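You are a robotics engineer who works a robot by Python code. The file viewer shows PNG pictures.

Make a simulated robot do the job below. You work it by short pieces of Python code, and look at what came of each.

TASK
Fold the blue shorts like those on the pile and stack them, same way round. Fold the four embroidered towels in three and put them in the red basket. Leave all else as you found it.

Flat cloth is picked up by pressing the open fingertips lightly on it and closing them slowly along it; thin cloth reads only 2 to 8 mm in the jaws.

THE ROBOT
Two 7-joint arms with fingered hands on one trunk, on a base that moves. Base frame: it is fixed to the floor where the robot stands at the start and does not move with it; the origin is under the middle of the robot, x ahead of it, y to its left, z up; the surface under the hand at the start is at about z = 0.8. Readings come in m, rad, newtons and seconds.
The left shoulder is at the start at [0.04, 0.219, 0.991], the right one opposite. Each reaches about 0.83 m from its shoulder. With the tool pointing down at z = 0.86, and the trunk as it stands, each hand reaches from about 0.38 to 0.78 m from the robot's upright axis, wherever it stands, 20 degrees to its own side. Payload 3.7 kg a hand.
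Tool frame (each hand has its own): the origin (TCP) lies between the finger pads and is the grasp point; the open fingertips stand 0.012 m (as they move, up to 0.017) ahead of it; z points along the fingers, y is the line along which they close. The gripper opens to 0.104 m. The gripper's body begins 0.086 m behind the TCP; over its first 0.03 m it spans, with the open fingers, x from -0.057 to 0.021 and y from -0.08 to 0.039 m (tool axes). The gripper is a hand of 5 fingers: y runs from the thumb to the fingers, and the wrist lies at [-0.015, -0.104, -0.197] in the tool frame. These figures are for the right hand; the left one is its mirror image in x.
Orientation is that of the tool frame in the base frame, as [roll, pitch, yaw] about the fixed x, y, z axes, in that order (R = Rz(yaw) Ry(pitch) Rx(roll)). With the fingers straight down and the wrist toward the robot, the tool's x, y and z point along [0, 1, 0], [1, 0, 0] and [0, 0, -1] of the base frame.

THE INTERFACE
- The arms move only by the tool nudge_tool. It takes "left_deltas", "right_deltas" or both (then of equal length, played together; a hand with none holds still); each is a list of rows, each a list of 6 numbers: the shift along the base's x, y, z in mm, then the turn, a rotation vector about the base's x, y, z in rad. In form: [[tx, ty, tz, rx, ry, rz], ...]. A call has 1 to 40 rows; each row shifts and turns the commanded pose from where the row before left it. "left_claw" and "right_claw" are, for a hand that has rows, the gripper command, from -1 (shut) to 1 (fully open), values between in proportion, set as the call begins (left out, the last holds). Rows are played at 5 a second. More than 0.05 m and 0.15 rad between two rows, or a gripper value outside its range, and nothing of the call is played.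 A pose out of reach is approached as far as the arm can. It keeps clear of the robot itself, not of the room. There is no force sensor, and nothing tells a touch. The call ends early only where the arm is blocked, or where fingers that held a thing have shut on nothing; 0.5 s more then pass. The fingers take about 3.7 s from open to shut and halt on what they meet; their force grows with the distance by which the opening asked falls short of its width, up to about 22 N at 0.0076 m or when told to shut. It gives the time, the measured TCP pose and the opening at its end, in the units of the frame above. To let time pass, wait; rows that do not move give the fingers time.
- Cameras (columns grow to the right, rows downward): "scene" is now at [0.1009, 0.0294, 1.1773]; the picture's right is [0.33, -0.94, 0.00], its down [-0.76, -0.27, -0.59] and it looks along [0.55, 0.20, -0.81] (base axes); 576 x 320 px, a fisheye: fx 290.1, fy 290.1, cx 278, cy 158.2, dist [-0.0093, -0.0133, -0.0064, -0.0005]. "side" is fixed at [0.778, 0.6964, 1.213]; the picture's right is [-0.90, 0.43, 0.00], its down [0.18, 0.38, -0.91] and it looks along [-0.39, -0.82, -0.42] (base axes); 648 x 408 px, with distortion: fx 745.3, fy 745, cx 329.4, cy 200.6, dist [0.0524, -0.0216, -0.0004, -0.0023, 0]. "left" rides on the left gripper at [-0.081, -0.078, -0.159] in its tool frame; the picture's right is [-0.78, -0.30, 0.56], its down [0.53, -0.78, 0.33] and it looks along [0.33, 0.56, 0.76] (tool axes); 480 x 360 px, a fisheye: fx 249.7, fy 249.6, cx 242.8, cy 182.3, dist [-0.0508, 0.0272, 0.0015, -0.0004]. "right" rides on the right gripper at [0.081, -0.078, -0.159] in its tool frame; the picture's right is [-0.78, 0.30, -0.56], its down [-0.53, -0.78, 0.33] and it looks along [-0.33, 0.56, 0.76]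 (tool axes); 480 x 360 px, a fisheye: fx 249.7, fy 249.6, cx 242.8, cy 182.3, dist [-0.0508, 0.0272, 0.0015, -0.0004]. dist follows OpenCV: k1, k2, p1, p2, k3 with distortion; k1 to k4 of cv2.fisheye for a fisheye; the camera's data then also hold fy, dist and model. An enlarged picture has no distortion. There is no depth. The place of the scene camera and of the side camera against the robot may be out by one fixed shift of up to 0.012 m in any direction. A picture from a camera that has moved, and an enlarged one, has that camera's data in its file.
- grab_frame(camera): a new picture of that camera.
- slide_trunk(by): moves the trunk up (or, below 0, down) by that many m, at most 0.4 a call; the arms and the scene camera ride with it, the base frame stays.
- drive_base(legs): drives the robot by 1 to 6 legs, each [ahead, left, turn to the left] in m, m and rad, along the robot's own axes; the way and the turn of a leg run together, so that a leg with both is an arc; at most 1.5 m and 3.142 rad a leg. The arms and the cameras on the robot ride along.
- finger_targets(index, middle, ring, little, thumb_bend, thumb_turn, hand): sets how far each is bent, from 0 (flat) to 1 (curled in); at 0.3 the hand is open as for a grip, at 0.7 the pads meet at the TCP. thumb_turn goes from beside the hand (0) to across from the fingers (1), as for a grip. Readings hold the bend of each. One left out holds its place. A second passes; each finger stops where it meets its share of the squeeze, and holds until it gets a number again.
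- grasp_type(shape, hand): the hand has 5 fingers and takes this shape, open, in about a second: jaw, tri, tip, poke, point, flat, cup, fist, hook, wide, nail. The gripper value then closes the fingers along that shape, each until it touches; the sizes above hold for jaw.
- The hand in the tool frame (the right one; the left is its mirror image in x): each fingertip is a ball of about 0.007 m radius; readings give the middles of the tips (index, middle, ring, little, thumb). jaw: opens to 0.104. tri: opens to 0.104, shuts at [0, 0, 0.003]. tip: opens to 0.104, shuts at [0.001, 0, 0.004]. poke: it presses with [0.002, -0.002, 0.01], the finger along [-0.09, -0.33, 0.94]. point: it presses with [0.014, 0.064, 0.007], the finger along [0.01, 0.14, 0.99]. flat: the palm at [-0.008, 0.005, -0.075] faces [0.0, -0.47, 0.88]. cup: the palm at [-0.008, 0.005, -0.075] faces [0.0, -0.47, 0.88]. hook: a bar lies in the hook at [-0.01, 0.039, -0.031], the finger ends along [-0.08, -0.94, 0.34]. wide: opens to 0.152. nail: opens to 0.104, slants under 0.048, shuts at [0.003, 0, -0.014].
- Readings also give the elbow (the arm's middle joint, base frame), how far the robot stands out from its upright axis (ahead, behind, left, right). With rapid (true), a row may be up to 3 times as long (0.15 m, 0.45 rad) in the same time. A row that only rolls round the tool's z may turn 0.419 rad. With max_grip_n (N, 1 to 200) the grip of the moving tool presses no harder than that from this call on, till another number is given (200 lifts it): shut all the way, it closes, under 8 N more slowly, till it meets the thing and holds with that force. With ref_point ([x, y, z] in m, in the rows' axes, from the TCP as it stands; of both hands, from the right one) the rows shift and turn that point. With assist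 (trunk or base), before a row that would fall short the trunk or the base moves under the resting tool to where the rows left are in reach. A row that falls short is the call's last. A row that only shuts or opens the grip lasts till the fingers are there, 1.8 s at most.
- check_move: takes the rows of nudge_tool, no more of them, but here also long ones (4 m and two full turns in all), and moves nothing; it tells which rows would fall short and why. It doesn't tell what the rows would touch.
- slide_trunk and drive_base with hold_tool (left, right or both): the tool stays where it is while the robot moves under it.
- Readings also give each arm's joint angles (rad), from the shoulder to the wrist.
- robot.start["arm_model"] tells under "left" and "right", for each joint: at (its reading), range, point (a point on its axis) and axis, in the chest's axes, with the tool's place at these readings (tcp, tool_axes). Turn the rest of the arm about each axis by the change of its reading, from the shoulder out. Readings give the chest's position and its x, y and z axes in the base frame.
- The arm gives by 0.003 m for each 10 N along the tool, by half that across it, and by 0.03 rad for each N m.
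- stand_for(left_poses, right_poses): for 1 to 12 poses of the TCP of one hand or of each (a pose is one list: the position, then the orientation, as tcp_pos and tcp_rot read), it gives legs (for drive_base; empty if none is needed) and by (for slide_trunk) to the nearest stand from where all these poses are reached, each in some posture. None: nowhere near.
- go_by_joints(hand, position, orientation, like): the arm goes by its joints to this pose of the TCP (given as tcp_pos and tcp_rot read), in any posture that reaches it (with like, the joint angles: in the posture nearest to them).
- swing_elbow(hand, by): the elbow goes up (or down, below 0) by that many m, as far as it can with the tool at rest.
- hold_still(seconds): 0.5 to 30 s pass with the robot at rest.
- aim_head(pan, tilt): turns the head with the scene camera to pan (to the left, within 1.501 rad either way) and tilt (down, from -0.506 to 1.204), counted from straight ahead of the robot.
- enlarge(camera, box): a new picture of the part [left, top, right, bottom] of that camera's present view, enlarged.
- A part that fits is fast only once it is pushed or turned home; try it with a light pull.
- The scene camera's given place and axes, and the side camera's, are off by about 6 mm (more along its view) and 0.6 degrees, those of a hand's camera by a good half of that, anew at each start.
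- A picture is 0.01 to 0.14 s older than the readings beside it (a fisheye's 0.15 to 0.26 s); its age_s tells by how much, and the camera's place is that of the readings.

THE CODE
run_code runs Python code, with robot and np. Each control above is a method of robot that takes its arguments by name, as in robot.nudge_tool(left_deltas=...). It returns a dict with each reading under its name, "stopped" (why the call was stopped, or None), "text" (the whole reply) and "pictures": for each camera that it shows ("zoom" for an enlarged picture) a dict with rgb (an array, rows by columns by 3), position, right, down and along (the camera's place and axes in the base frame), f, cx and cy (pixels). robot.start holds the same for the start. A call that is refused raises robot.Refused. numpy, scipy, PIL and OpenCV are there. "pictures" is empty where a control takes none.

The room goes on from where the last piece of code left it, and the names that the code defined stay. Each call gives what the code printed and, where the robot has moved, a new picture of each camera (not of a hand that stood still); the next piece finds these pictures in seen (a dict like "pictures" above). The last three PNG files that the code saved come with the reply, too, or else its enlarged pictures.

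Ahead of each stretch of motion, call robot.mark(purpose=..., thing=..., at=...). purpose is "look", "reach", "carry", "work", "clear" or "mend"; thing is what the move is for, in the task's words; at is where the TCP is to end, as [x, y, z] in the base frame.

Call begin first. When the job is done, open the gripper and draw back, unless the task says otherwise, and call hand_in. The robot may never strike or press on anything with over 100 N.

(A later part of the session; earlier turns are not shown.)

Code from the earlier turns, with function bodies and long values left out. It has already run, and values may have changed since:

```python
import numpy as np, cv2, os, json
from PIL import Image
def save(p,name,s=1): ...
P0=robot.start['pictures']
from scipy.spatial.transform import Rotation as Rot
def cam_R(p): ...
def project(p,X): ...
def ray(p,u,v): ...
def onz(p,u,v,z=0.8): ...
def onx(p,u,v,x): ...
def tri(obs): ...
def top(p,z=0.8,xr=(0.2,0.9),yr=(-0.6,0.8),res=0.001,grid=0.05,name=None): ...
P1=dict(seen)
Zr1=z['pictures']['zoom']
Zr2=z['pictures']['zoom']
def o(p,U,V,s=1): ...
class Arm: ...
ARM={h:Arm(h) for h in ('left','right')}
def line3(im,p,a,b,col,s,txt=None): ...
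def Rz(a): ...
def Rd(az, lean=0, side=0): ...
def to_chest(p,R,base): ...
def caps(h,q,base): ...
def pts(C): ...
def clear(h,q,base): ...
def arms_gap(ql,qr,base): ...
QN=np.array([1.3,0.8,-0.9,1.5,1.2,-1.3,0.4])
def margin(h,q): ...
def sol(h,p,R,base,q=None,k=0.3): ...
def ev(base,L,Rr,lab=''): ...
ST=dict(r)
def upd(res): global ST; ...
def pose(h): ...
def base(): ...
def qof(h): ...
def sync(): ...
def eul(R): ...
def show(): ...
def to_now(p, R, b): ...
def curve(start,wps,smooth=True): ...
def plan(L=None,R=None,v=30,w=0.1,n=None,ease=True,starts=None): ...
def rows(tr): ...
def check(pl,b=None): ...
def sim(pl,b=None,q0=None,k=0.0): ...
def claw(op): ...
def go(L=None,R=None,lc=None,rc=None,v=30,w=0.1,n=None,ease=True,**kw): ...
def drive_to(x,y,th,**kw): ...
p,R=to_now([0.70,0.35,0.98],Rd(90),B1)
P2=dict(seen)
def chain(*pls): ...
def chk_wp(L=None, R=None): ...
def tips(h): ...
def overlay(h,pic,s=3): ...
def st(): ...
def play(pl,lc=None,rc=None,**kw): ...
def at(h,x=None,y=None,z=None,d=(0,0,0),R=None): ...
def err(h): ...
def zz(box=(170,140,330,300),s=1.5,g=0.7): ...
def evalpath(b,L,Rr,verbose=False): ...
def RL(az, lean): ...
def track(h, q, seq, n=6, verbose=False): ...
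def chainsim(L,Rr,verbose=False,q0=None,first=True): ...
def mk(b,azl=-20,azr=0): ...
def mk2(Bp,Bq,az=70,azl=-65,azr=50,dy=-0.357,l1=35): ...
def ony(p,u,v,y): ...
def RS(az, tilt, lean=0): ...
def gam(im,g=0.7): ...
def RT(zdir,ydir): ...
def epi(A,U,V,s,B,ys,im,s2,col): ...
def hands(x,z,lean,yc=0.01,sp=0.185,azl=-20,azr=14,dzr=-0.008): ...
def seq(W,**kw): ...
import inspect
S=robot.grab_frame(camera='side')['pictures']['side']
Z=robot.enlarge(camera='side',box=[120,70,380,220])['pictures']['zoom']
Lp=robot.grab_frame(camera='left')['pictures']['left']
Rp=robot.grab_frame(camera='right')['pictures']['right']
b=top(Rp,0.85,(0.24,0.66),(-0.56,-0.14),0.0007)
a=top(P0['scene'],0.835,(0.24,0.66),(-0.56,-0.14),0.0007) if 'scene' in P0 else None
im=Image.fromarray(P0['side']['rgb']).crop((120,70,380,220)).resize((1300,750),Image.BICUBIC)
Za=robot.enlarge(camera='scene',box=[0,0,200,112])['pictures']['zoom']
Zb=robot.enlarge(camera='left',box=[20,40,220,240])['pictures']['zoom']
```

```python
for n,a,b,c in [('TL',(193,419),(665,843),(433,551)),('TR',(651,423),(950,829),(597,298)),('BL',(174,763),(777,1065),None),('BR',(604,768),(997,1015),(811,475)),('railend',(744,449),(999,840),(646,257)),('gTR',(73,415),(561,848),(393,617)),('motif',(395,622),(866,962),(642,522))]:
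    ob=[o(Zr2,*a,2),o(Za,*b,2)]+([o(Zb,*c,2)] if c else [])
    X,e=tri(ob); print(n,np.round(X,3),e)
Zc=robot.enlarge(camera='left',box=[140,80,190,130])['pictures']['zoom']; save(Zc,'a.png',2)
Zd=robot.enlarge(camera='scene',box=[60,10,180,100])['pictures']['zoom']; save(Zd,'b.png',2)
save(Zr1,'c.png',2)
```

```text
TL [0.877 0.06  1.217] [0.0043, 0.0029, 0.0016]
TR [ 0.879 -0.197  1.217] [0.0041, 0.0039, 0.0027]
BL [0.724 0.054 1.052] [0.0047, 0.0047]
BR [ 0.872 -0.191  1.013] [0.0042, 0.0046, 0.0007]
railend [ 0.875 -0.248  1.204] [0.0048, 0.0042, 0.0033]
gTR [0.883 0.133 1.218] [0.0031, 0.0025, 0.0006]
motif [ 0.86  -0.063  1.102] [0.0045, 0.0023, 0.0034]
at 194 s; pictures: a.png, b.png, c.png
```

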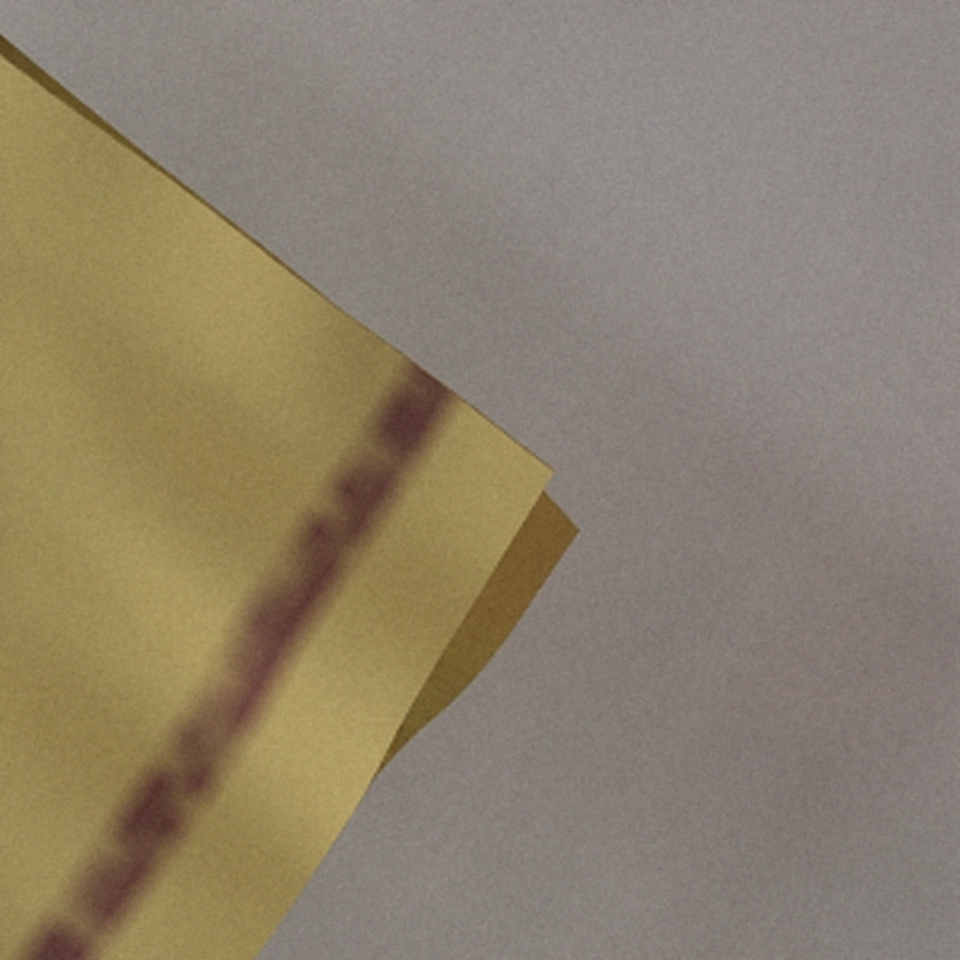

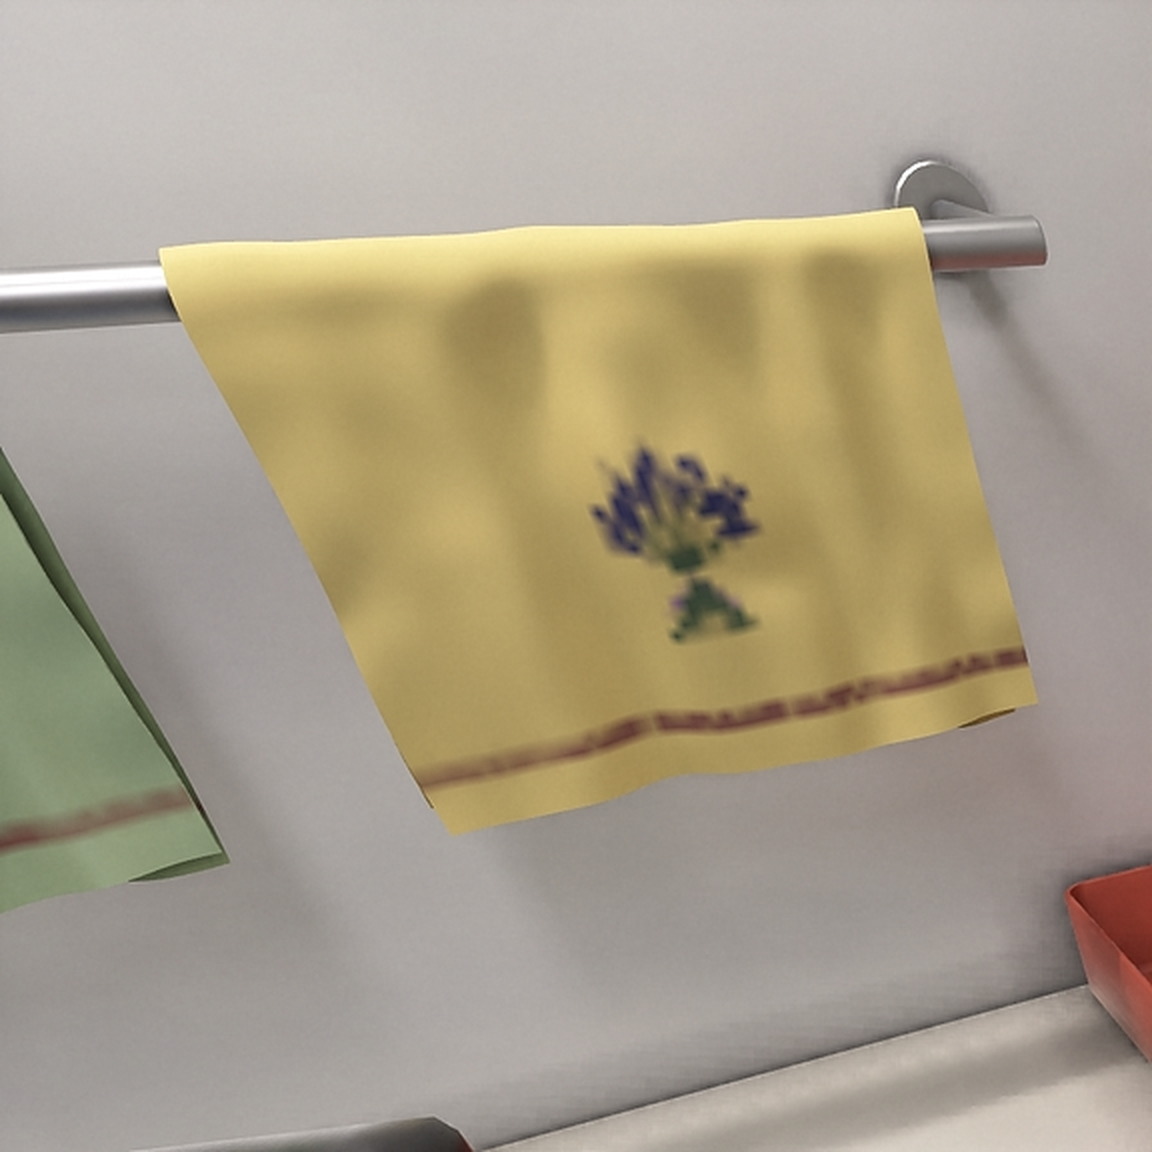

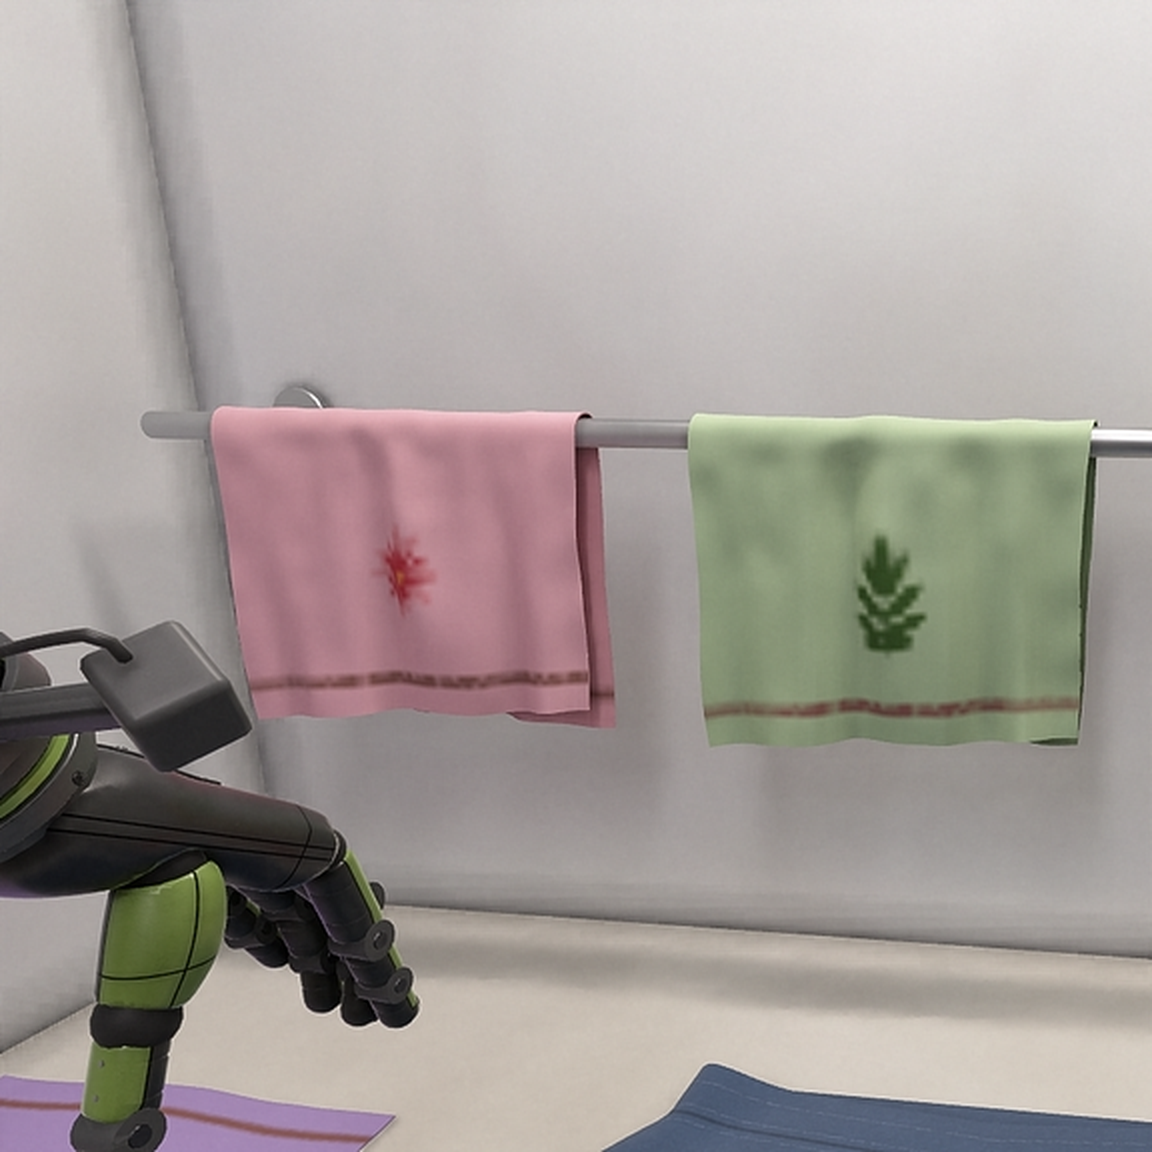

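```python
am=robot.start['arm_model']
for h in ('left','right'):
    print(h,[np.round(j['range'],2).tolist() for j in (am[h]['joints'] if 'joints' in am[h] else am[h])] if True else '')
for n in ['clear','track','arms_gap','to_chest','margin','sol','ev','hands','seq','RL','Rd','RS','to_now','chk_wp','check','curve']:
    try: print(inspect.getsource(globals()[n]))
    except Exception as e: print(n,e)
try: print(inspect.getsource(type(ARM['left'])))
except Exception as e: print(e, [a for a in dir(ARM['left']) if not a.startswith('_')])
# thumb geometry
p,R=pose('left')
for n,uv in [('tip',(728,162)),('ip',(748,135)),('mcp',(766,88)),('base',(770,40))]:
    _,u,v=o(S,*uv,2); r=ray(S,u,v); t=((p-S['position'])@R[:,0])/(r@R[:,0]); print(n,np.round((S['position']+t*r-p)@R,3))
print(np.round(ST['left_fingertips'],3))
```

```text
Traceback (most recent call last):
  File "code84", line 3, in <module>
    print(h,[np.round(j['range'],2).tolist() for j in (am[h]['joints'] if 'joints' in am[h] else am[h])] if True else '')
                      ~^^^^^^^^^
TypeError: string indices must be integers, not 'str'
at 194 s; pictures: none, as the robot has not moved
```

```python
print(am['left'].keys()); print(np.round(am['left']['range'],2).tolist()); print(np.round(am['right']['range'],2).tolist())
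A=ARM['left']; print([a for a in dir(A) if not a.startswith('_')])
p,R=pose('left')
for n,uv in [('tip',(728,162)),('ip',(748,135)),('mcp',(766,88)),('base',(770,40))]:
    _,u,v=o(S,*uv,2); r=ray(S,u,v); t=((p-S['position'])@R[:,0])/(r@R[:,0]); print(n,np.round((S['position']+t*r-p)@R,3))
print(np.round(ST['left_fingertips'],3)); print([k for k in ST.keys()])
```

```text
dict_keys(['at', 'range', 'point', 'axis', 'slides', 'tcp', 'tool_axes'])
[[-1.15, 2.97], [-0.4, 2.57], [-2.57, 2.57], [0.03, 2.51], [-2.86, 2.86], [-2.01, 2.01], [-3.0, 3.0]]
[[-1.15, 2.97], [-0.4, 2.57], [-2.57, 2.57], [0.03, 2.51], [-2.86, 2.86], [-2.01, 2.01], [-3.0, 3.0]]
['K', 'K2', 'R', 'a', 'fk', 'h', 'ik', 'p', 'q0', 'rng', 't']
tip [-0.    -0.031  0.009]
ip [-0.    -0.038 -0.012]
mcp [-0.    -0.039 -0.045]
base [-0.    -0.031 -0.075]
[[-0.006  0.027  0.004]
 [ 0.011  0.027  0.004]
 [ 0.027  0.027 -0.   ]
 [ 0.043  0.03  -0.013]
 [-0.    -0.028  0.003]]
['stopped', 'text', 'time_s', 'left_tcp_pos', 'left_tcp_rot', 'left_opening', 'left_shape', 'left_bend', 'left_fingertips', 'left_joint angles', 'left_elbow', 'right_tcp_pos', 'right_tcp_rot', 'right_opening', 'right_shape', 'right_bend', 'right_fingertips', 'right_joint angles', 'right_elbow', 'trunk travel left (down, up)', 'robot x, y, heading', 'stands out', 'chest position', 'chest axes', 'head pan, tilt', 'pictures', "left joints allow a turn about the tool's z of", "right joints allow a turn about the tool's z of"]
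at 194 s; pictures: none, as the robot has not moved
```

```python
print(QN, ST['trunk travel left (down, up)'], ST['left_bend'])
Zk=robot.enlarge(camera='scene',box=[160,40,310,160])['pictures']['zoom']; save(Zk,'a.png',2)
Zl=robot.enlarge(camera='right',box=[120,35,280,195])['pictures']['zoom']; save(Zl,'b.png',2)
Zm=robot.enlarge(camera='left',box=[195,20,355,180])['pictures']['zoom']; save(Zm,'c.png',2)
```

```text
[ 1.3  0.8 -0.9  1.5  1.2 -1.3  0.4] [-0.309, 0.162] [0.54, 0.54, 0.55, 0.55, 0.55, 1.0]
at 194 s; pictures: a.png, b.png, c.png
```

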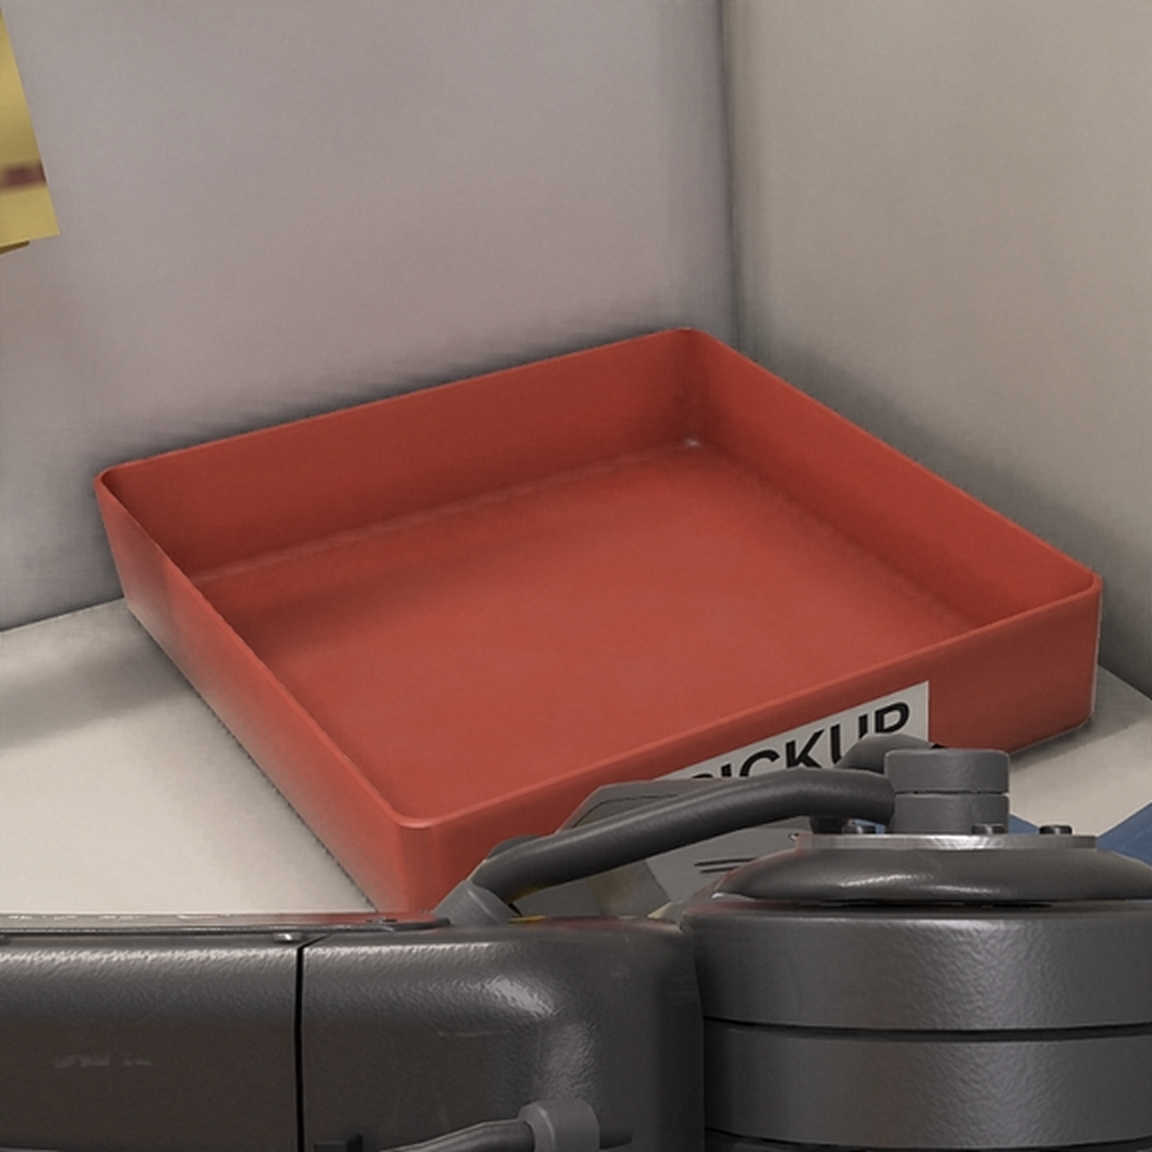

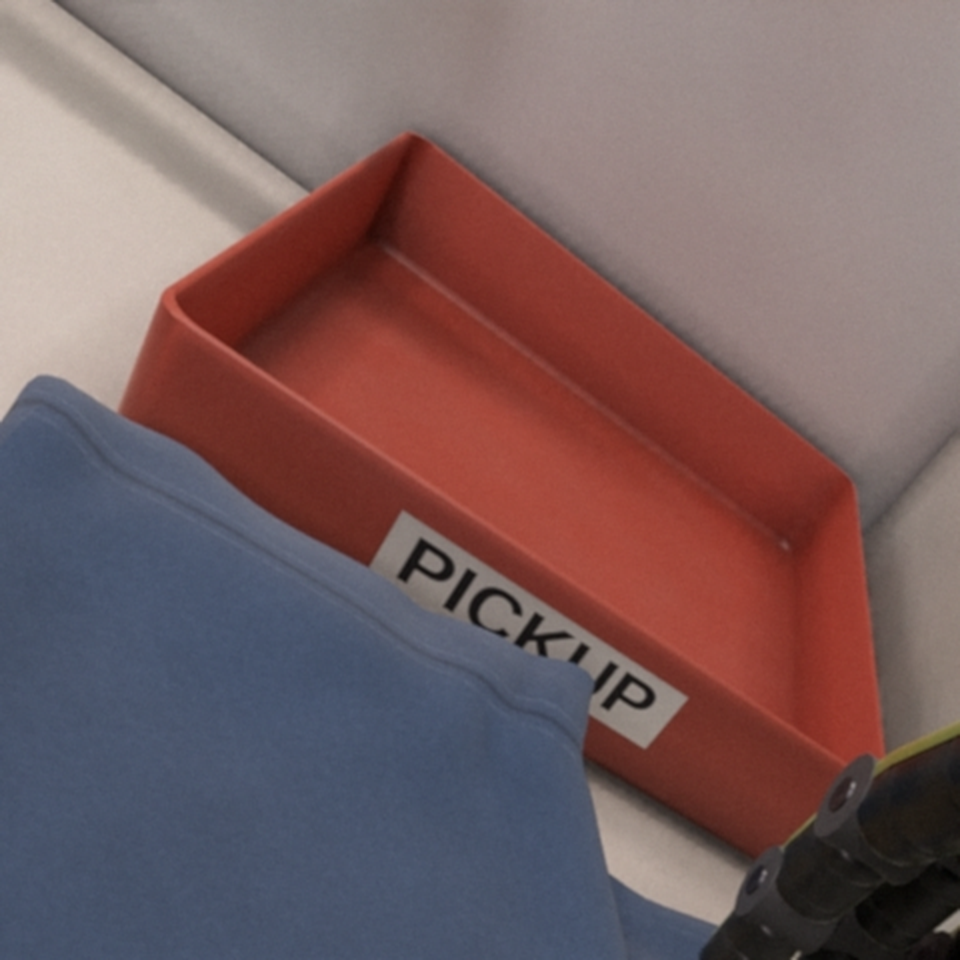

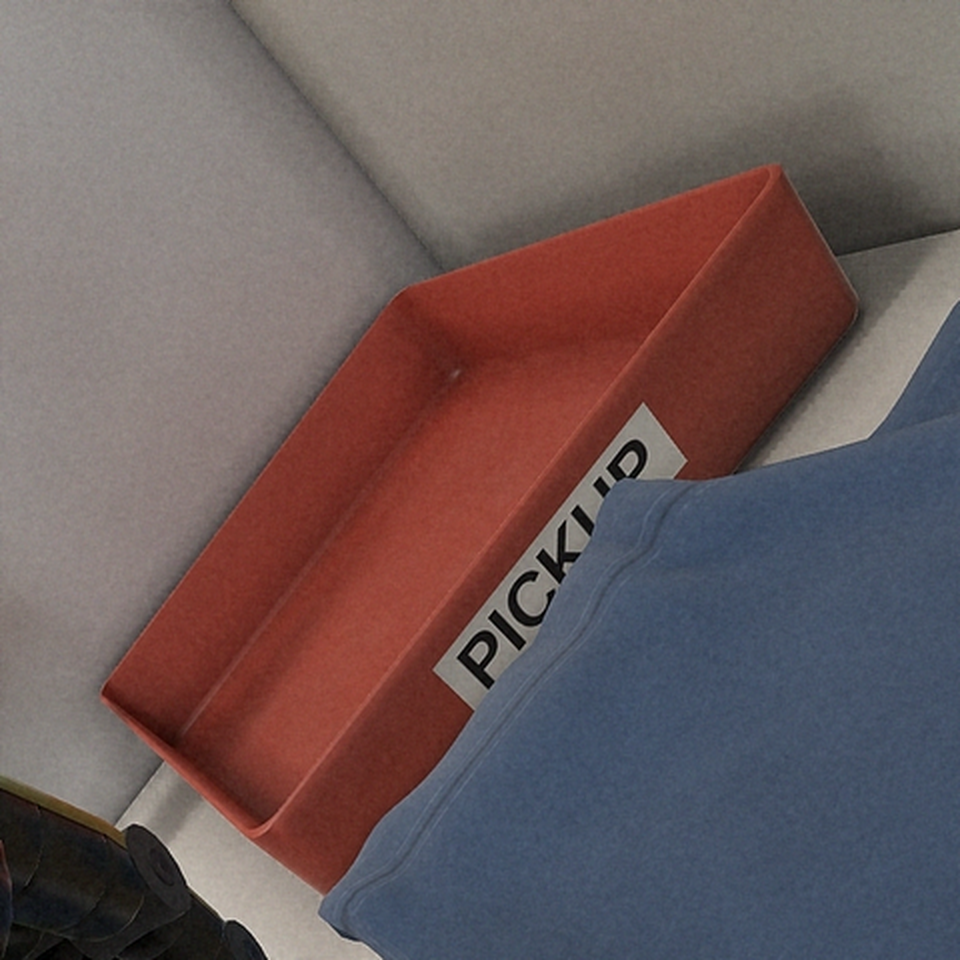

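```python
for n,a,b,c in [('farL',(91,473),(412,128),(98,697)),('nearL',(406,833),(160,298),(256,842)),('farR',(688,322),(857,480),(404,286)),('nearR',(1108,577),None,(781,160))]:
    ob=[o(Zk,*a,2),o(Zm,*c,2)]+([o(Zl,*b,2)] if b else [])
    X,e=tri(ob); print(n,np.round(X,3),e,[np.round(onz(*x,0.863)[:2],3) for x in ob])
X,e=tri([o(Zk,692,443,2),o(Zl,786,546,2),o(Zm,455,374,2)]); print('floor corner',np.round(X,3),e)
BOX={'basket':([0.62,-0.53,0.8],[0.96,-0.20,0.865]),'pile':([0.29,-0.5,0.8],[0.60,-0.2,0.875]),'rail':([0.868,-0.25,1.195],[0.97,0.78,1.22])}
def clear(h,q,base):
    p,r_=pts(caps(h,q,base))
    wl=np.where(p[:,0]+r_>-0.02,0.85-p[:,1]-r_,1)
    wall=min(wl.min(),(p[:,1]+0.565-r_).min(),(0.97-p[:,0]-r_).min())
    idx=np.r_[0:32,48:56]; pp=p[idx]; rr=r_[idx]
    m=(pp[:,0]+rr>0.255); tab=(pp[:,2]-rr-0.8)[m].min() if m.any() else 1
    for k_,(lo,hi) in BOX.items():
        P_,R_=(p,r_) if k_=='rail' else (pp,rr)
        d=np.maximum(np.maximum(np.array(lo)-P_,P_-np.array(hi)),0); tab=min(tab,(np.linalg.norm(d,axis=1)-R_).min())
    pc=(p-[base[0],base[1],base[3]])@Rz(base[2]); d=np.maximum(np.abs(pc-[0.01,0,-0.07])-[0.14,0.13,0.15],0)
    ch=(np.linalg.norm(d,axis=1)-r_)[6:].min()
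    return wall,tab,ch
def thumb_at(p,R,op=0.104):
    return np.array(p)-R@np.array([0,-(op/2+0.0075),0.002]),R
def multi(h,p,R,b,N=25,seed=0):
    rg=np.random.default_rng(seed); out=[]
    for i in range(N):
        q0=np.array([rg.uniform(0.3,1.8),rg.uniform(0,1.5),rg.uniform(-1.8,0.5),rg.uniform(.5,1.8),rg.uniform(-2.5,2.5),rg.uniform(-1.8,1.8),rg.uniform(-2.5,2.5)])
        q,e=ARM[h].ik(*to_chest(p,R,b),q0)
        if e<1e-3: out.append(q)
    return out
for b in [(0.15,0.0,0,1.07),(0.15,0.05,-0.15,1.07)]:
  for h,y,az in (('left',0.03,-25),('right',-0.15,0)):
    p,R=thumb_at((0.882,y,1.002),Rd(az,105)); print(h,b,np.round(p,3))
    for q in multi(h,p,R,b,10): print('   ',np.round(q,2),np.round(clear(h,q,b),3))
```

```text
farL [ 1.009 -0.201  0.86 ] [0.0023, 0.0021, 0.0026] [array([ 1.008, -0.201]), array([ 0.994, -0.203]), array([ 0.994, -0.201])]
nearL [ 0.641 -0.206  0.86 ] [0.0016, 0.0013, 0.0014] [array([ 0.633, -0.203]), array([ 0.634, -0.208]), array([ 0.637, -0.207])]
farR [ 1.022 -0.546  0.859] [0.0049, 0.0098, 0.0051] [array([ 1.015, -0.537]), array([ 1.005, -0.55 ]), array([ 1.004, -0.536])]
nearR [ 0.651 -0.554  0.859] [0.0052, 0.0052] [array([ 0.643, -0.541]), array([ 0.646, -0.556])]
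floor corner [ 1.004 -0.531  0.797] [0.0031, 0.0039, 0.0067]
left (0.15, 0.0, 0, 1.07) [0.866 0.037 1.059]
    [ 1.33  0.25 -1.7   0.88  1.65  1.22 -0.23] [0.087 0.053 0.142]
    [ 0.85 -0.23  0.09  0.88 -0.52  0.81  0.5 ] [0.087 0.021 0.042]
    [ 0.85 -0.27  0.19  0.88 -0.65  0.83  0.55] [0.087 0.024 0.039]
    [ 0.94  0.09 -0.68  0.88  0.59  0.82 -0.01] [0.087 0.038 0.095]
    [ 0.85 -0.28  0.2   0.88  2.47 -0.84 -2.58] [0.087 0.025 0.039]
right (0.15, 0.0, 0, 1.07) [ 0.865 -0.15   1.059]
    [ 1.28  0.42 -1.6   1.1   1.82  1.31 -0.7 ] [ 0.095 -0.018  0.169]
    [ 0.88  0.26 -0.73  1.1  -2.07 -0.87  2.5 ] [ 0.095 -0.052  0.12 ]
    [ 0.74 -0.19  0.12  1.1  -0.25  0.65  0.04] [ 0.095 -0.03   0.031]
    [ 0.73 -0.15  0.06  1.1  -0.14  0.65 -0.03] [ 0.095 -0.039  0.035]
left (0.15, 0.05, -0.15, 1.07) [0.866 0.037 1.059]
    [ 1.31  0.39 -1.67  1.05  1.71  1.24 -0.41] [0.087 0.05  0.162]
    [ 0.77 -0.23  0.18  1.05 -0.6   0.74  0.49] [0.087 0.002 0.03 ]
    [ 0.77 -0.25  0.22  1.05 -0.65  0.75  0.51] [0.087 0.004 0.028]
    [ 0.8   0.08 -0.39  1.05  0.35  0.69 -0.02] [0.087 0.003 0.079]
    [ 0.78 -0.27  0.26  1.05  2.44 -0.76 -2.61] [0.087 0.005 0.027]
right (0.15, 0.05, -0.15, 1.07) [ 0.865 -0.15   1.059]
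    [ 1.3   0.26 -1.63  0.87  1.76  1.24 -0.5 ] [ 0.095 -0.016  0.144]
    [ 0.85 -0.2   0.05  0.87 -0.23  0.75  0.09] [ 0.095 -0.01   0.048]
    [ 0.85 -0.21  0.08  0.87 -0.27  0.76  0.11] [ 0.095 -0.006  0.046]
    [ 0.91  0.05 -0.53  0.87  0.63  0.81 -0.3 ] [ 0.095 -0.045  0.088]
at 194 s; pictures: none, as the robot has not moved
```

```python
BOX['basket']=([0.635,-0.55,0.8],[1.005,-0.203,0.865]); BOX['rail']=([0.868,-0.25,1.195],[1.02,0.78,1.22])
_src=inspect.getsource(clear).replace('0.97-p','1.0-p'); exec(_src)
import itertools,time
def RH(az,lean,roll=0):  # Rd, then roll about the horizontal pointing direction
    a=np.radians(az); return Rot.from_rotvec(np.radians(roll)*np.array([np.cos(a),np.sin(a),0])).as_matrix()@Rd(az,lean)
res=[]; t0=time.time()
for bx,by,th,bz,azr,azl in itertools.product([0.16],[0.06,0.14,0.2],[-0.15,-0.35],[1.1,1.16],[0,-15],[-25,-38]):
    b=(bx,by,th,bz); bm=(0.05,(by+0.045)/2,(th-0.3)/2,bz)
    Lp_=thumb_at((0.882,0.03,1.002),Rd(azl,103)); Rp_=thumb_at((0.882,-0.15,1.002),Rd(azr,103))
    L=[([0.58,0.03,1.02],Rd(azl,45),bm),([0.75,0.035,1.06],Rd(azl,85),b),(*Lp_,b)]
    Rr=[([0.58,-0.19,1.02],Rd(azr,45),bm),([0.75,-0.15,1.06],Rd(azr,85),b),(*Rp_,b)]
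    s,q=chainsim(L,Rr)
    print(b,azl,azr,s,np.round(q['left'][4:],1),np.round(q['right'][4:],1))
print(time.time()-t0)
```

```text
(0.16, 0.06, -0.15, 1.1) -25 0 [ 0.     0.115  0.055  0.08   0.208  0.     0.021 -0.06   0.067  0.268  0.038] [-1.4 -1.3  2.7] [-2.2 -0.9  2.7]
(0.16, 0.06, -0.15, 1.1) -38 0 [ 0.012  0.116  0.064  0.081  0.049  0.     0.021 -0.06   0.067  0.268  0.071] [-1.6 -1.2  3. ] [-2.2 -0.9  2.7]
(0.16, 0.06, -0.15, 1.1) -25 -15 [ 0.     0.115  0.055  0.08   0.208  0.     0.022 -0.025  0.114  0.308  0.016] [-1.4 -1.3  2.7] [-1.7 -1.2  2.3]
(0.16, 0.06, -0.15, 1.1) -38 -15 [ 0.012  0.116  0.064  0.081  0.049  0.     0.022 -0.025  0.114  0.308  0.047] [-1.6 -1.2  3. ] [-1.7 -1.2  2.3]
(0.16, 0.06, -0.15, 1.16) -25 0 [ 0.     0.115  0.057  0.08   0.187  0.     0.022 -0.049  0.086  0.141  0.038] [-1.3 -1.4  2.8] [-2.3 -1.1  2.9]
(0.16, 0.06, -0.15, 1.16) -38 0 [ 0.036  0.119  0.073  0.081  0.095  0.     0.022 -0.049  0.086  0.141  0.078] [-1.7 -1.2  2.9] [-2.3 -1.1  2.9]
(0.16, 0.06, -0.15, 1.16) -25 -15 [0.    0.115 0.057 0.08  0.187 0.    0.022 0.003 0.092 0.313 0.017] [-1.3 -1.4  2.8] [-1.8 -1.3  2.5]
(0.16, 0.06, -0.15, 1.16) -38 -15 [0.036 0.119 0.073 0.081 0.095 0.    0.022 0.003 0.092 0.313 0.053] [-1.7 -1.2  2.9] [-1.8 -1.3  2.5]
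(0.16, 0.06, -0.35, 1.1) -25 0 [ 0.     0.115  0.053  0.081  0.127  0.     0.023 -0.05  -0.039  0.033  0.038] [-1.3 -1.4  2.6] [-0.3  1.   0.1]
(0.16, 0.06, -0.35, 1.1) -38 0 [ 0.     0.109  0.059  0.082  0.086  0.     0.023 -0.05  -0.039  0.033  0.076] [-1.6 -1.2  2.9] [-0.3  1.   0.1]
(0.16, 0.06, -0.35, 1.1) -25 -15 [ 0.     0.115  0.053  0.081  0.127  0.     0.024 -0.027  0.067  0.102  0.016] [-1.3 -1.4  2.6] [-1.7 -1.2  2.7]
(0.16, 0.06, -0.35, 1.1) -38 -15 [ 0.     0.109  0.059  0.082  0.086  0.     0.024 -0.027  0.067  0.102  0.048] [-1.6 -1.2  2.9] [-1.7 -1.2  2.7]
(0.16, 0.06, -0.35, 1.16) -25 0 [ 0.     0.115  0.055  0.081  0.164  0.014  0.024 -0.027 -0.047  0.041  0.036] [-1.3 -1.5  2.7] [-0.4  1.1  0. ]
(0.16, 0.06, -0.35, 1.16) -38 0 [ 0.014  0.117  0.064  0.082  0.119  0.014  0.024 -0.027 -0.047  0.041  0.068] [-1.6 -1.3  2.9] [-0.4  1.1  0. ]
(0.16, 0.06, -0.35, 1.16) -25 -15 [0.    0.115 0.055 0.081 0.164 0.022 0.025 0.001 0.062 0.209 0.008] [-1.3 -1.5  2.7] [-1.9 -1.2  2.6]
(0.16, 0.06, -0.35, 1.16) -38 -15 [0.014 0.117 0.064 0.082 0.119 0.022 0.025 0.001 0.062 0.209 0.038] [-1.6 -1.3  2.9] [-1.9 -1.2  2.6]
(0.16, 0.14, -0.15, 1.1) -25 0 [ 0.     0.115  0.055  0.082  0.234  0.     0.027 -0.05   0.014  0.195  0.038] [-1.3 -1.3  2.7] [-0.8  0.9  0.5]
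(0.16, 0.14, -0.15, 1.1) -38 0 [ 0.016  0.119  0.065  0.083  0.125  0.     0.027 -0.05   0.014  0.195  0.073] [-1.6 -1.1  2.9] [-0.8  0.9  0.5]
(0.16, 0.14, -0.15, 1.1) -25 -15 [ 0.     0.115  0.055  0.082  0.234  0.     0.028 -0.037  0.13   0.333  0.017] [-1.3 -1.3  2.7] [-1.8 -1.1  2.5]
(0.16, 0.14, -0.15, 1.1) -38 -15 [ 0.016  0.119  0.065  0.083  0.125  0.     0.028 -0.037  0.13   0.333  0.049] [-1.6 -1.1  2.9] [-1.8 -1.1  2.5]
(0.16, 0.14, -0.15, 1.16) -25 0 [ 0.     0.115  0.058  0.082  0.159  0.     0.028 -0.026 -0.002  0.194  0.038] [-1.2 -1.4  2.8] [-0.7  1.1  0.4]
(0.16, 0.14, -0.15, 1.16) -38 0 [ 0.019  0.121  0.07   0.083  0.036  0.     0.028 -0.026 -0.002  0.194  0.075] [-1.6 -1.2  3. ] [-0.7  1.1  0.4]
(0.16, 0.14, -0.15, 1.16) -25 -15 [ 0.     0.115  0.058  0.082  0.159  0.     0.028 -0.004  0.11   0.341  0.017] [-1.2 -1.4  2.8] [-2.  -1.2  2.6]
(0.16, 0.14, -0.15, 1.16) -38 -15 [ 0.019  0.121  0.07   0.083  0.036  0.     0.028 -0.004  0.11   0.341  0.052] [-1.6 -1.2  3. ] [-2.  -1.2  2.6]
(0.16, 0.14, -0.35, 1.1) -25 0 [ 0.     0.115  0.053  0.083  0.198  0.001  0.029 -0.05   0.012  0.096  0.038] [-1.2 -1.4  2.5] [-0.6  1.1  0.2]
(0.16, 0.14, -0.35, 1.1) -38 0 [ 0.     0.109  0.058  0.084  0.166  0.001  0.029 -0.05   0.012  0.096  0.076] [-1.6 -1.2  2.8] [-0.6  1.1  0.2]
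(0.16, 0.14, -0.35, 1.1) -25 -15 [ 0.     0.115  0.053  0.083  0.198  0.     0.03  -0.046  0.081  0.193  0.016] [-1.2 -1.4  2.5] [-2.  -1.1  2.8]
(0.16, 0.14, -0.35, 1.1) -38 -15 [ 0.     0.109  0.058  0.084  0.166  0.     0.03  -0.046  0.081  0.193  0.048] [-1.6 -1.2  2.8] [-2.  -1.1  2.8]
(0.16, 0.14, -0.35, 1.16) -25 0 [ 0.     0.115  0.054  0.083  0.229  0.022  0.03  -0.008 -0.005  0.13   0.033] [-1.2 -1.5  2.7] [-0.6  1.   0.3]
(0.16, 0.14, -0.35, 1.16) -38 0 [ 0.     0.109  0.059  0.084  0.071  0.022  0.03  -0.008 -0.005  0.13   0.072] [-1.5 -1.3  2.9] [-0.6  1.   0.3]
(0.16, 0.14, -0.35, 1.16) -25 -15 [ 0.     0.115  0.054  0.083  0.229  0.022  0.031 -0.009  0.077  0.283  0.005] [-1.2 -1.5  2.7] [-2.  -1.1  2.7]
(0.16, 0.14, -0.35, 1.16) -38 -15 [ 0.     0.109  0.059  0.084  0.071  0.022  0.031 -0.009  0.077  0.283  0.041] [-1.5 -1.3  2.9] [-2.  -1.1  2.7]
(0.16, 0.2, -0.15, 1.1) -25 0 [ 0.     0.115  0.056  0.083  0.228  0.     0.032 -0.047  0.064  0.395  0.038] [-1.2 -1.3  2.8] [-0.6  0.9  0.5]
(0.16, 0.2, -0.15, 1.1) -38 0 [ 0.018  0.121  0.067  0.084  0.117  0.     0.032 -0.047  0.064  0.395  0.077] [-1.6 -1.1  2.9] [-0.6  0.9  0.5]
(0.16, 0.2, -0.15, 1.1) -25 -15 [ 0.     0.115  0.056  0.083  0.228  0.     0.033 -0.049  0.139  0.357  0.016] [-1.2 -1.3  2.8] [-2.  -1.   2.6]
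(0.16, 0.2, -0.15, 1.1) -38 -15 [ 0.018  0.121  0.067  0.084  0.117  0.     0.033 -0.049  0.139  0.357  0.053] [-1.6 -1.1  2.9] [-2.  -1.   2.6]
(0.16, 0.2, -0.15, 1.16) -25 0 [ 0.009  0.121  0.064  0.07   0.099  0.     0.032 -0.004  0.048  0.389  0.045] [-1.2 -1.3  2.9] [-0.5  1.1  0.4]
(0.16, 0.2, -0.15, 1.16) -38 0 [ 0.04   0.123  0.076  0.084  0.161  0.     0.032 -0.004  0.048  0.389  0.086] [-1.7 -1.1  2.8] [-0.5  1.1  0.4]
(0.16, 0.2, -0.15, 1.16) -25 -15 [ 0.009  0.121  0.064  0.07   0.099  0.     0.033 -0.009  0.121  0.206  0.021] [-1.2 -1.3  2.9] [-2.1 -1.1  2.8]
(0.16, 0.2, -0.15, 1.16) -38 -15 [ 0.04   0.123  0.076  0.084  0.161  0.     0.033 -0.009  0.121  0.206  0.056] [-1.7 -1.1  2.8] [-2.1 -1.1  2.8]
(0.16, 0.2, -0.35, 1.1) -25 0 [ 0.     0.115  0.053  0.084  0.227  0.011  0.034 -0.032  0.057  0.237  0.033] [-1.1 -1.4  2.6] [-0.4  1.   0.3]
(0.16, 0.2, -0.35, 1.1) -38 0 [ 0.     0.109  0.057  0.085  0.176  0.011  0.034 -0.032  0.057  0.237  0.072] [-1.5 -1.2  2.8] [-0.4  1.   0.3]
(0.16, 0.2, -0.35, 1.1) -25 -15 [ 0.     0.115  0.053  0.084  0.227  0.005  0.035 -0.033  0.091  0.041  0.013] [-1.1 -1.4  2.6] [-2.  -1.1  3. ]
(0.16, 0.2, -0.35, 1.1) -38 -15 [ 0.     0.109  0.057  0.085  0.176  0.005  0.035 -0.033  0.091  0.041  0.046] [-1.5 -1.2  2.8] [-2.  -1.1  3. ]
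(0.16, 0.2, -0.35, 1.16) -25 0 [0.    0.115 0.055 0.084 0.232 0.027 0.034 0.01  0.043 0.096 0.03 ] [-1.1 -1.5  2.7] [-0.4  1.1  0.3]
(0.16, 0.2, -0.35, 1.16) -38 0 [0.    0.11  0.06  0.085 0.055 0.027 0.034 0.01  0.043 0.096 0.069] [-1.5 -1.3  2.9] [-0.4  1.1  0.3]
(0.16, 0.2, -0.35, 1.16) -25 -15 [0.    0.115 0.055 0.084 0.232 0.022 0.035 0.001 0.085 0.077 0.003] [-1.1 -1.5  2.7] [-2.2 -1.1  2.9]
(0.16, 0.2, -0.35, 1.16) -38 -15 [0.    0.11  0.06  0.085 0.055 0.022 0.035 0.001 0.085 0.077 0.039] [-1.5 -1.3  2.9] [-2.2 -1.1  2.9]
3.221203327178955
at 194 s; pictures: none, as the robot has not moved
```

```python
def RP(h,a,p=0):
    a=np.radians(a); s=1 if h=='left' else -1
    return Rot.from_euler('y',p,degrees=True).as_matrix()@RT([np.cos(a),-s*np.sin(a),0],[np.sin(a),s*np.cos(a),0])
b0=base()
def yellow_chain(b,a=42,p0=10,verbose=False,pe=60):
    pre={'left':([0.78,0.085,1.045],RP('left',a,p0)),'right':([0.78,-0.22,1.045],RP('right',a,p0))}
    W={}
    for h,s,y in (('left',1,0.03),('right',-1,-0.165)):
        pn,Rn=to_now(*pre[h],b)
        W[h]=[(pn-[0.10,0,0],Rn,b0),(pre[h][0]-np.array([0.1,0,0]),pre[h][1],b),(*pre[h],b),([0.862,y,1.037],RP(h,a,p0),b),([0.70,y+0.05,1.06],RP(h,a,35),b),([0.52,y+0.08,1.03],RP(h,a,50),b),([0.45,y+0.08,0.85],RP(h,a,pe),b),
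              ([0.46,y+0.08+s*0.05,0.88],RP(h,a,pe),b),([0.56,y+0.08+s*0.02,0.88],Rd(-s*10,5),b),([0.59,y+0.08,0.812],Rd(-s*17,0),b),([0.59,y+0.08,1.12],Rd(-s*17,25),b)]
    return chainsim(W['left'],W['right'],verbose)
for b in [(0.10,0.0,0,1.07),(0.10,0.0,0,1.12),(0.06,0.0,0,1.07),(0.10,0.03,-0.1,1.07),(0.10,0.03,-0.1,1.12),(0.06,0.04,-0.15,1.07),(0.12,-0.03,-0.1,1.1)]:
    print(b,yellow_chain(b)[0])
yellow_chain((0.10,0.0,0,1.07),verbose=True)[0]
```

```text
(0.1, 0.0, 0, 1.07) [ 0.039  0.124  0.018  0.043  0.03   0.033  0.018 -0.056  0.034  0.034  0.032]
(0.1, 0.0, 0, 1.12) [ 0.031  0.124 -0.013  0.035  0.03   0.026  0.018 -0.033  0.018  0.045  0.032]
(0.06, 0.0, 0, 1.07) [ 0.     0.124  0.077  0.047  0.038  0.     0.019 -0.053  0.043  0.036  0.032]
(0.1, 0.03, -0.1, 1.07) [ 0.059  0.124  0.048  0.048  0.03   0.017  0.019 -0.051  0.037  0.031  0.032]
(0.1, 0.03, -0.1, 1.12) [ 0.055  0.124  0.072  0.036  0.03   0.006  0.019 -0.025  0.019  0.034  0.032]
(0.06, 0.04, -0.15, 1.07) [ 0.022  0.124  0.032  0.043  0.03   0.     0.021 -0.034  0.067  0.038  0.032]
(0.12, -0.03, -0.1, 1.1) [ 0.074  0.124 -0.014  0.072  0.03   0.022  0.02  -0.06  -0.001  0.03   0.032]
   l [ 0.5  -0.07  1.05] [ 1.19  0.59 -1.14  2.07  0.07 -1.36  2.78] e 0.000 [0.346 0.12  0.094] m 0.22
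   l [0.68 0.08 1.04] [ 1.17  0.69 -1.12  2.11  0.11 -1.32  2.78] e 0.000 [0.306 0.119 0.15 ] m 0.22
   l [0.78 0.08 1.04] [ 1.24  0.56 -1.13  1.7   0.14 -1.05  2.71] e 0.000 [0.206 0.122 0.169] m 0.23
   l [0.86 0.03 1.04] [ 1.32  0.27 -1.16  1.21  0.1  -0.85  2.69] e 0.000 [0.124 0.131 0.148] m 0.30
   l [0.7  0.08 1.06] [ 1.42  0.57 -1.03  1.86  0.73 -1.53  2.58] e 0.000 [0.152 0.138 0.159] m 0.36
   l [0.52 0.11 1.03] [ 1.4   0.73 -0.86  2.38  1.17 -1.93  2.9 ] e 0.000 [0.318 0.179 0.052] m 0.07
   l [0.45 0.11 0.85] [ 0.7   0.63 -0.78  2.44  0.75 -1.98  2.73] e 0.038 [0.365 0.018 0.043] m 0.03
   l [0.46 0.16 0.88] [ 0.62  0.75 -0.46  2.44  0.94 -1.98  2.55] e 0.039 [0.363 0.019 0.055] m 0.03
   l [0.56 0.13 0.88] [ 1.01  0.74 -0.93  2.21  0.72 -1.61  0.97] e 0.021 [0.36  0.024 0.068] m 0.03
   l [0.59 0.11 0.81] [ 0.95  0.67 -1.02  1.99  0.71 -1.42  0.79] e 0.000 [0.346 0.07  0.131] m 0.33
   l [0.59 0.11 1.12] [ 1.46  0.62 -0.72  2.09  0.93 -1.68  0.81] e 0.000 [0.351 0.087 0.125] m 0.33
   r [ 0.41 -0.37  1.05] [ 0.57  0.77 -0.24  2.09  0.42 -1.03  2.12] e 0.000 [0.018 0.129 0.21 ] m 0.42
   r [ 0.68 -0.22  1.04] [ 0.6   0.7  -0.29  2.13  0.33 -1.11  2.16] e 0.000 [ 0.074 -0.056  0.189] m 0.36
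   r [ 0.78 -0.22  1.04] [ 0.82  0.57 -0.41  1.72  0.34 -0.93  2.03] e 0.000 [ 0.09  -0.053  0.181] m 0.44
   r [ 0.86 -0.16  1.04] [ 1.01  0.34 -0.51  1.31  0.22 -0.78  2.01] e 0.000 [ 0.124 -0.033  0.147] m 0.74
   r [ 0.7  -0.12  1.06] [ 1.07  0.35 -0.49  1.88  0.44 -1.75  2.16] e 0.000 [ 0.152 -0.013  0.15 ] m 0.26
   r [ 0.52 -0.08  1.03] [ 1.34  0.65 -0.83  2.34  1.11 -1.95  2.84] e 0.017 [0.105 0.003 0.06 ] m 0.05
   r [ 0.45 -0.08  0.85] [ 0.89  0.63 -1.05  2.46  0.77 -1.93  2.96] e 0.028 [ 0.101 -0.024  0.034] m 0.03
   r [ 0.46 -0.14  0.88] [ 1.3   0.97 -1.28  2.46  1.09 -1.59  2.96] e 0.033 [ 0.035 -0.011  0.038] m 0.05
   r [ 0.56 -0.11  0.88] [ 1.56  0.77 -1.57  2.19  0.85 -1.35  1.33] e 0.017 [0.038 0.057 0.06 ] m 0.05
   r [ 0.59 -0.08  0.81] [ 1.46  0.68 -1.64  1.97  0.85 -1.16  1.15] e 0.000 [0.081 0.055 0.128] m 0.35
   r [ 0.59 -0.08  1.12] [ 1.93  0.75 -1.32  2.07  1.1  -1.34  1.09] e 0.000 [0.08  0.084 0.122] m 0.39
at 194 s; pictures: none, as the robot has not moved
```

```python
def rail_chain(b,yl,yr,dy,a=42,p0=10,pe=45,xe=0.47,verbose=False,bs=None,q0=None):
    W={}; bs=bs or base()
    for h,s,y in (('left',1,yl),('right',-1,yr)):
        pre=(np.array([0.74,y+s*0.06,1.05]),RP(h,a,p0))
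        pn,Rn=to_now(*pre,b)
        W[h]=[(pn,Rn,bs),(*pre,b),([0.862,y,1.037],RP(h,a,p0),b),([0.70,y+dy*.6,1.06],RP(h,a,p0+10),b),([0.53,y+dy,1.03],RP(h,a,pe-10),b),([xe,y+dy,0.855],RP(h,a,pe),b),
              ([xe-0.01,y+dy+s*0.05,0.88],RP(h,a,pe),b),([xe+0.11,y+dy+s*0.02,0.88],Rd(-s*10,5),b),([xe+0.12,y+dy,0.812],Rd(-s*17,0),b),([xe+0.12,y+dy,1.12],Rd(-s*17,25),b)]
    return chainsim(W['left'],W['right'],verbose,q0=q0)
out=[]
for bx,by,th,bz,p0 in itertools.product([0.0,0.04,0.07],[0.0,0.06],[0,-0.12],[1.08,1.13,1.18],[10,25]):
    b=(bx,by,th,bz); s,_=rail_chain(b,0.03,-0.165,0.09,p0=p0)
    sc=min(0.03-10*max(s[0],s[5]),s[2],s[3],s[6]+0.01,s[7],s[8],s[4]/5,s[9]/5); out.append((sc,b,p0,s))
out.sort(key=lambda x:-x[0])
for x in out[:14]: print(np.round(x[0],3),x[1],x[2],x[3])
```

```text
0.007 (0.07, 0.06, 0, 1.18) 25 [0.    0.126 0.076 0.01  0.035 0.    0.02  0.027 0.03  0.042 0.032]
0.007 (0.04, 0.0, 0, 1.18) 25 [0.    0.126 0.076 0.053 0.033 0.    0.023 0.009 0.043 0.161 0.032]
0.006 (0.04, 0.06, -0.12, 1.18) 10 [0.    0.124 0.076 0.028 0.032 0.    0.023 0.016 0.06  0.232 0.032]
0.006 (0.04, 0.0, -0.12, 1.18) 25 [0.    0.126 0.076 0.049 0.031 0.    0.026 0.022 0.042 0.152 0.032]
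0.006 (0.04, 0.06, 0, 1.18) 10 [0.001 0.125 0.027 0.007 0.03  0.    0.021 0.007 0.06  0.146 0.032]
0.004 (0.04, 0.06, 0, 1.13) 25 [0.001 0.127 0.076 0.039 0.047 0.    0.021 0.004 0.057 0.058 0.032]
-0.0 (0.04, 0.0, -0.12, 1.18) 10 [ 0.     0.124  0.076  0.049  0.031  0.     0.025  0.009 -0.     0.243  0.032]
-0.002 (0.07, 0.0, 0, 1.18) 25 [ 0.     0.126  0.076  0.026  0.03   0.     0.022 -0.002  0.013  0.076  0.032]
-0.005 (0.04, 0.0, 0, 1.18) 10 [ 0.     0.124  0.076  0.053  0.03   0.     0.022 -0.005  0.016  0.161  0.032]
-0.005 (0.07, 0.06, 0, 1.18) 10 [ 0.     0.124  0.076  0.01   0.035  0.     0.02  -0.005  0.031  0.042  0.032]
-0.02 (0.07, 0.0, 0, 1.18) 10 [ 0.     0.124  0.076  0.026  0.031  0.     0.021 -0.02   0.002  0.076  0.032]
-0.02 (0.04, 0.06, 0, 1.18) 25 [0.005 0.13  0.076 0.039 0.03  0.    0.021 0.033 0.057 0.146 0.032]
-0.026 (0.04, 0.0, 0, 1.13) 25 [ 0.     0.126  0.076  0.052  0.056  0.     0.023 -0.026  0.043  0.068  0.032]
-0.026 (0.04, 0.06, 0, 1.13) 10 [ 0.     0.124  0.076  0.039  0.073  0.     0.02  -0.026  0.058  0.058  0.032]
at 194 s; pictures: none, as the robot has not moved
```

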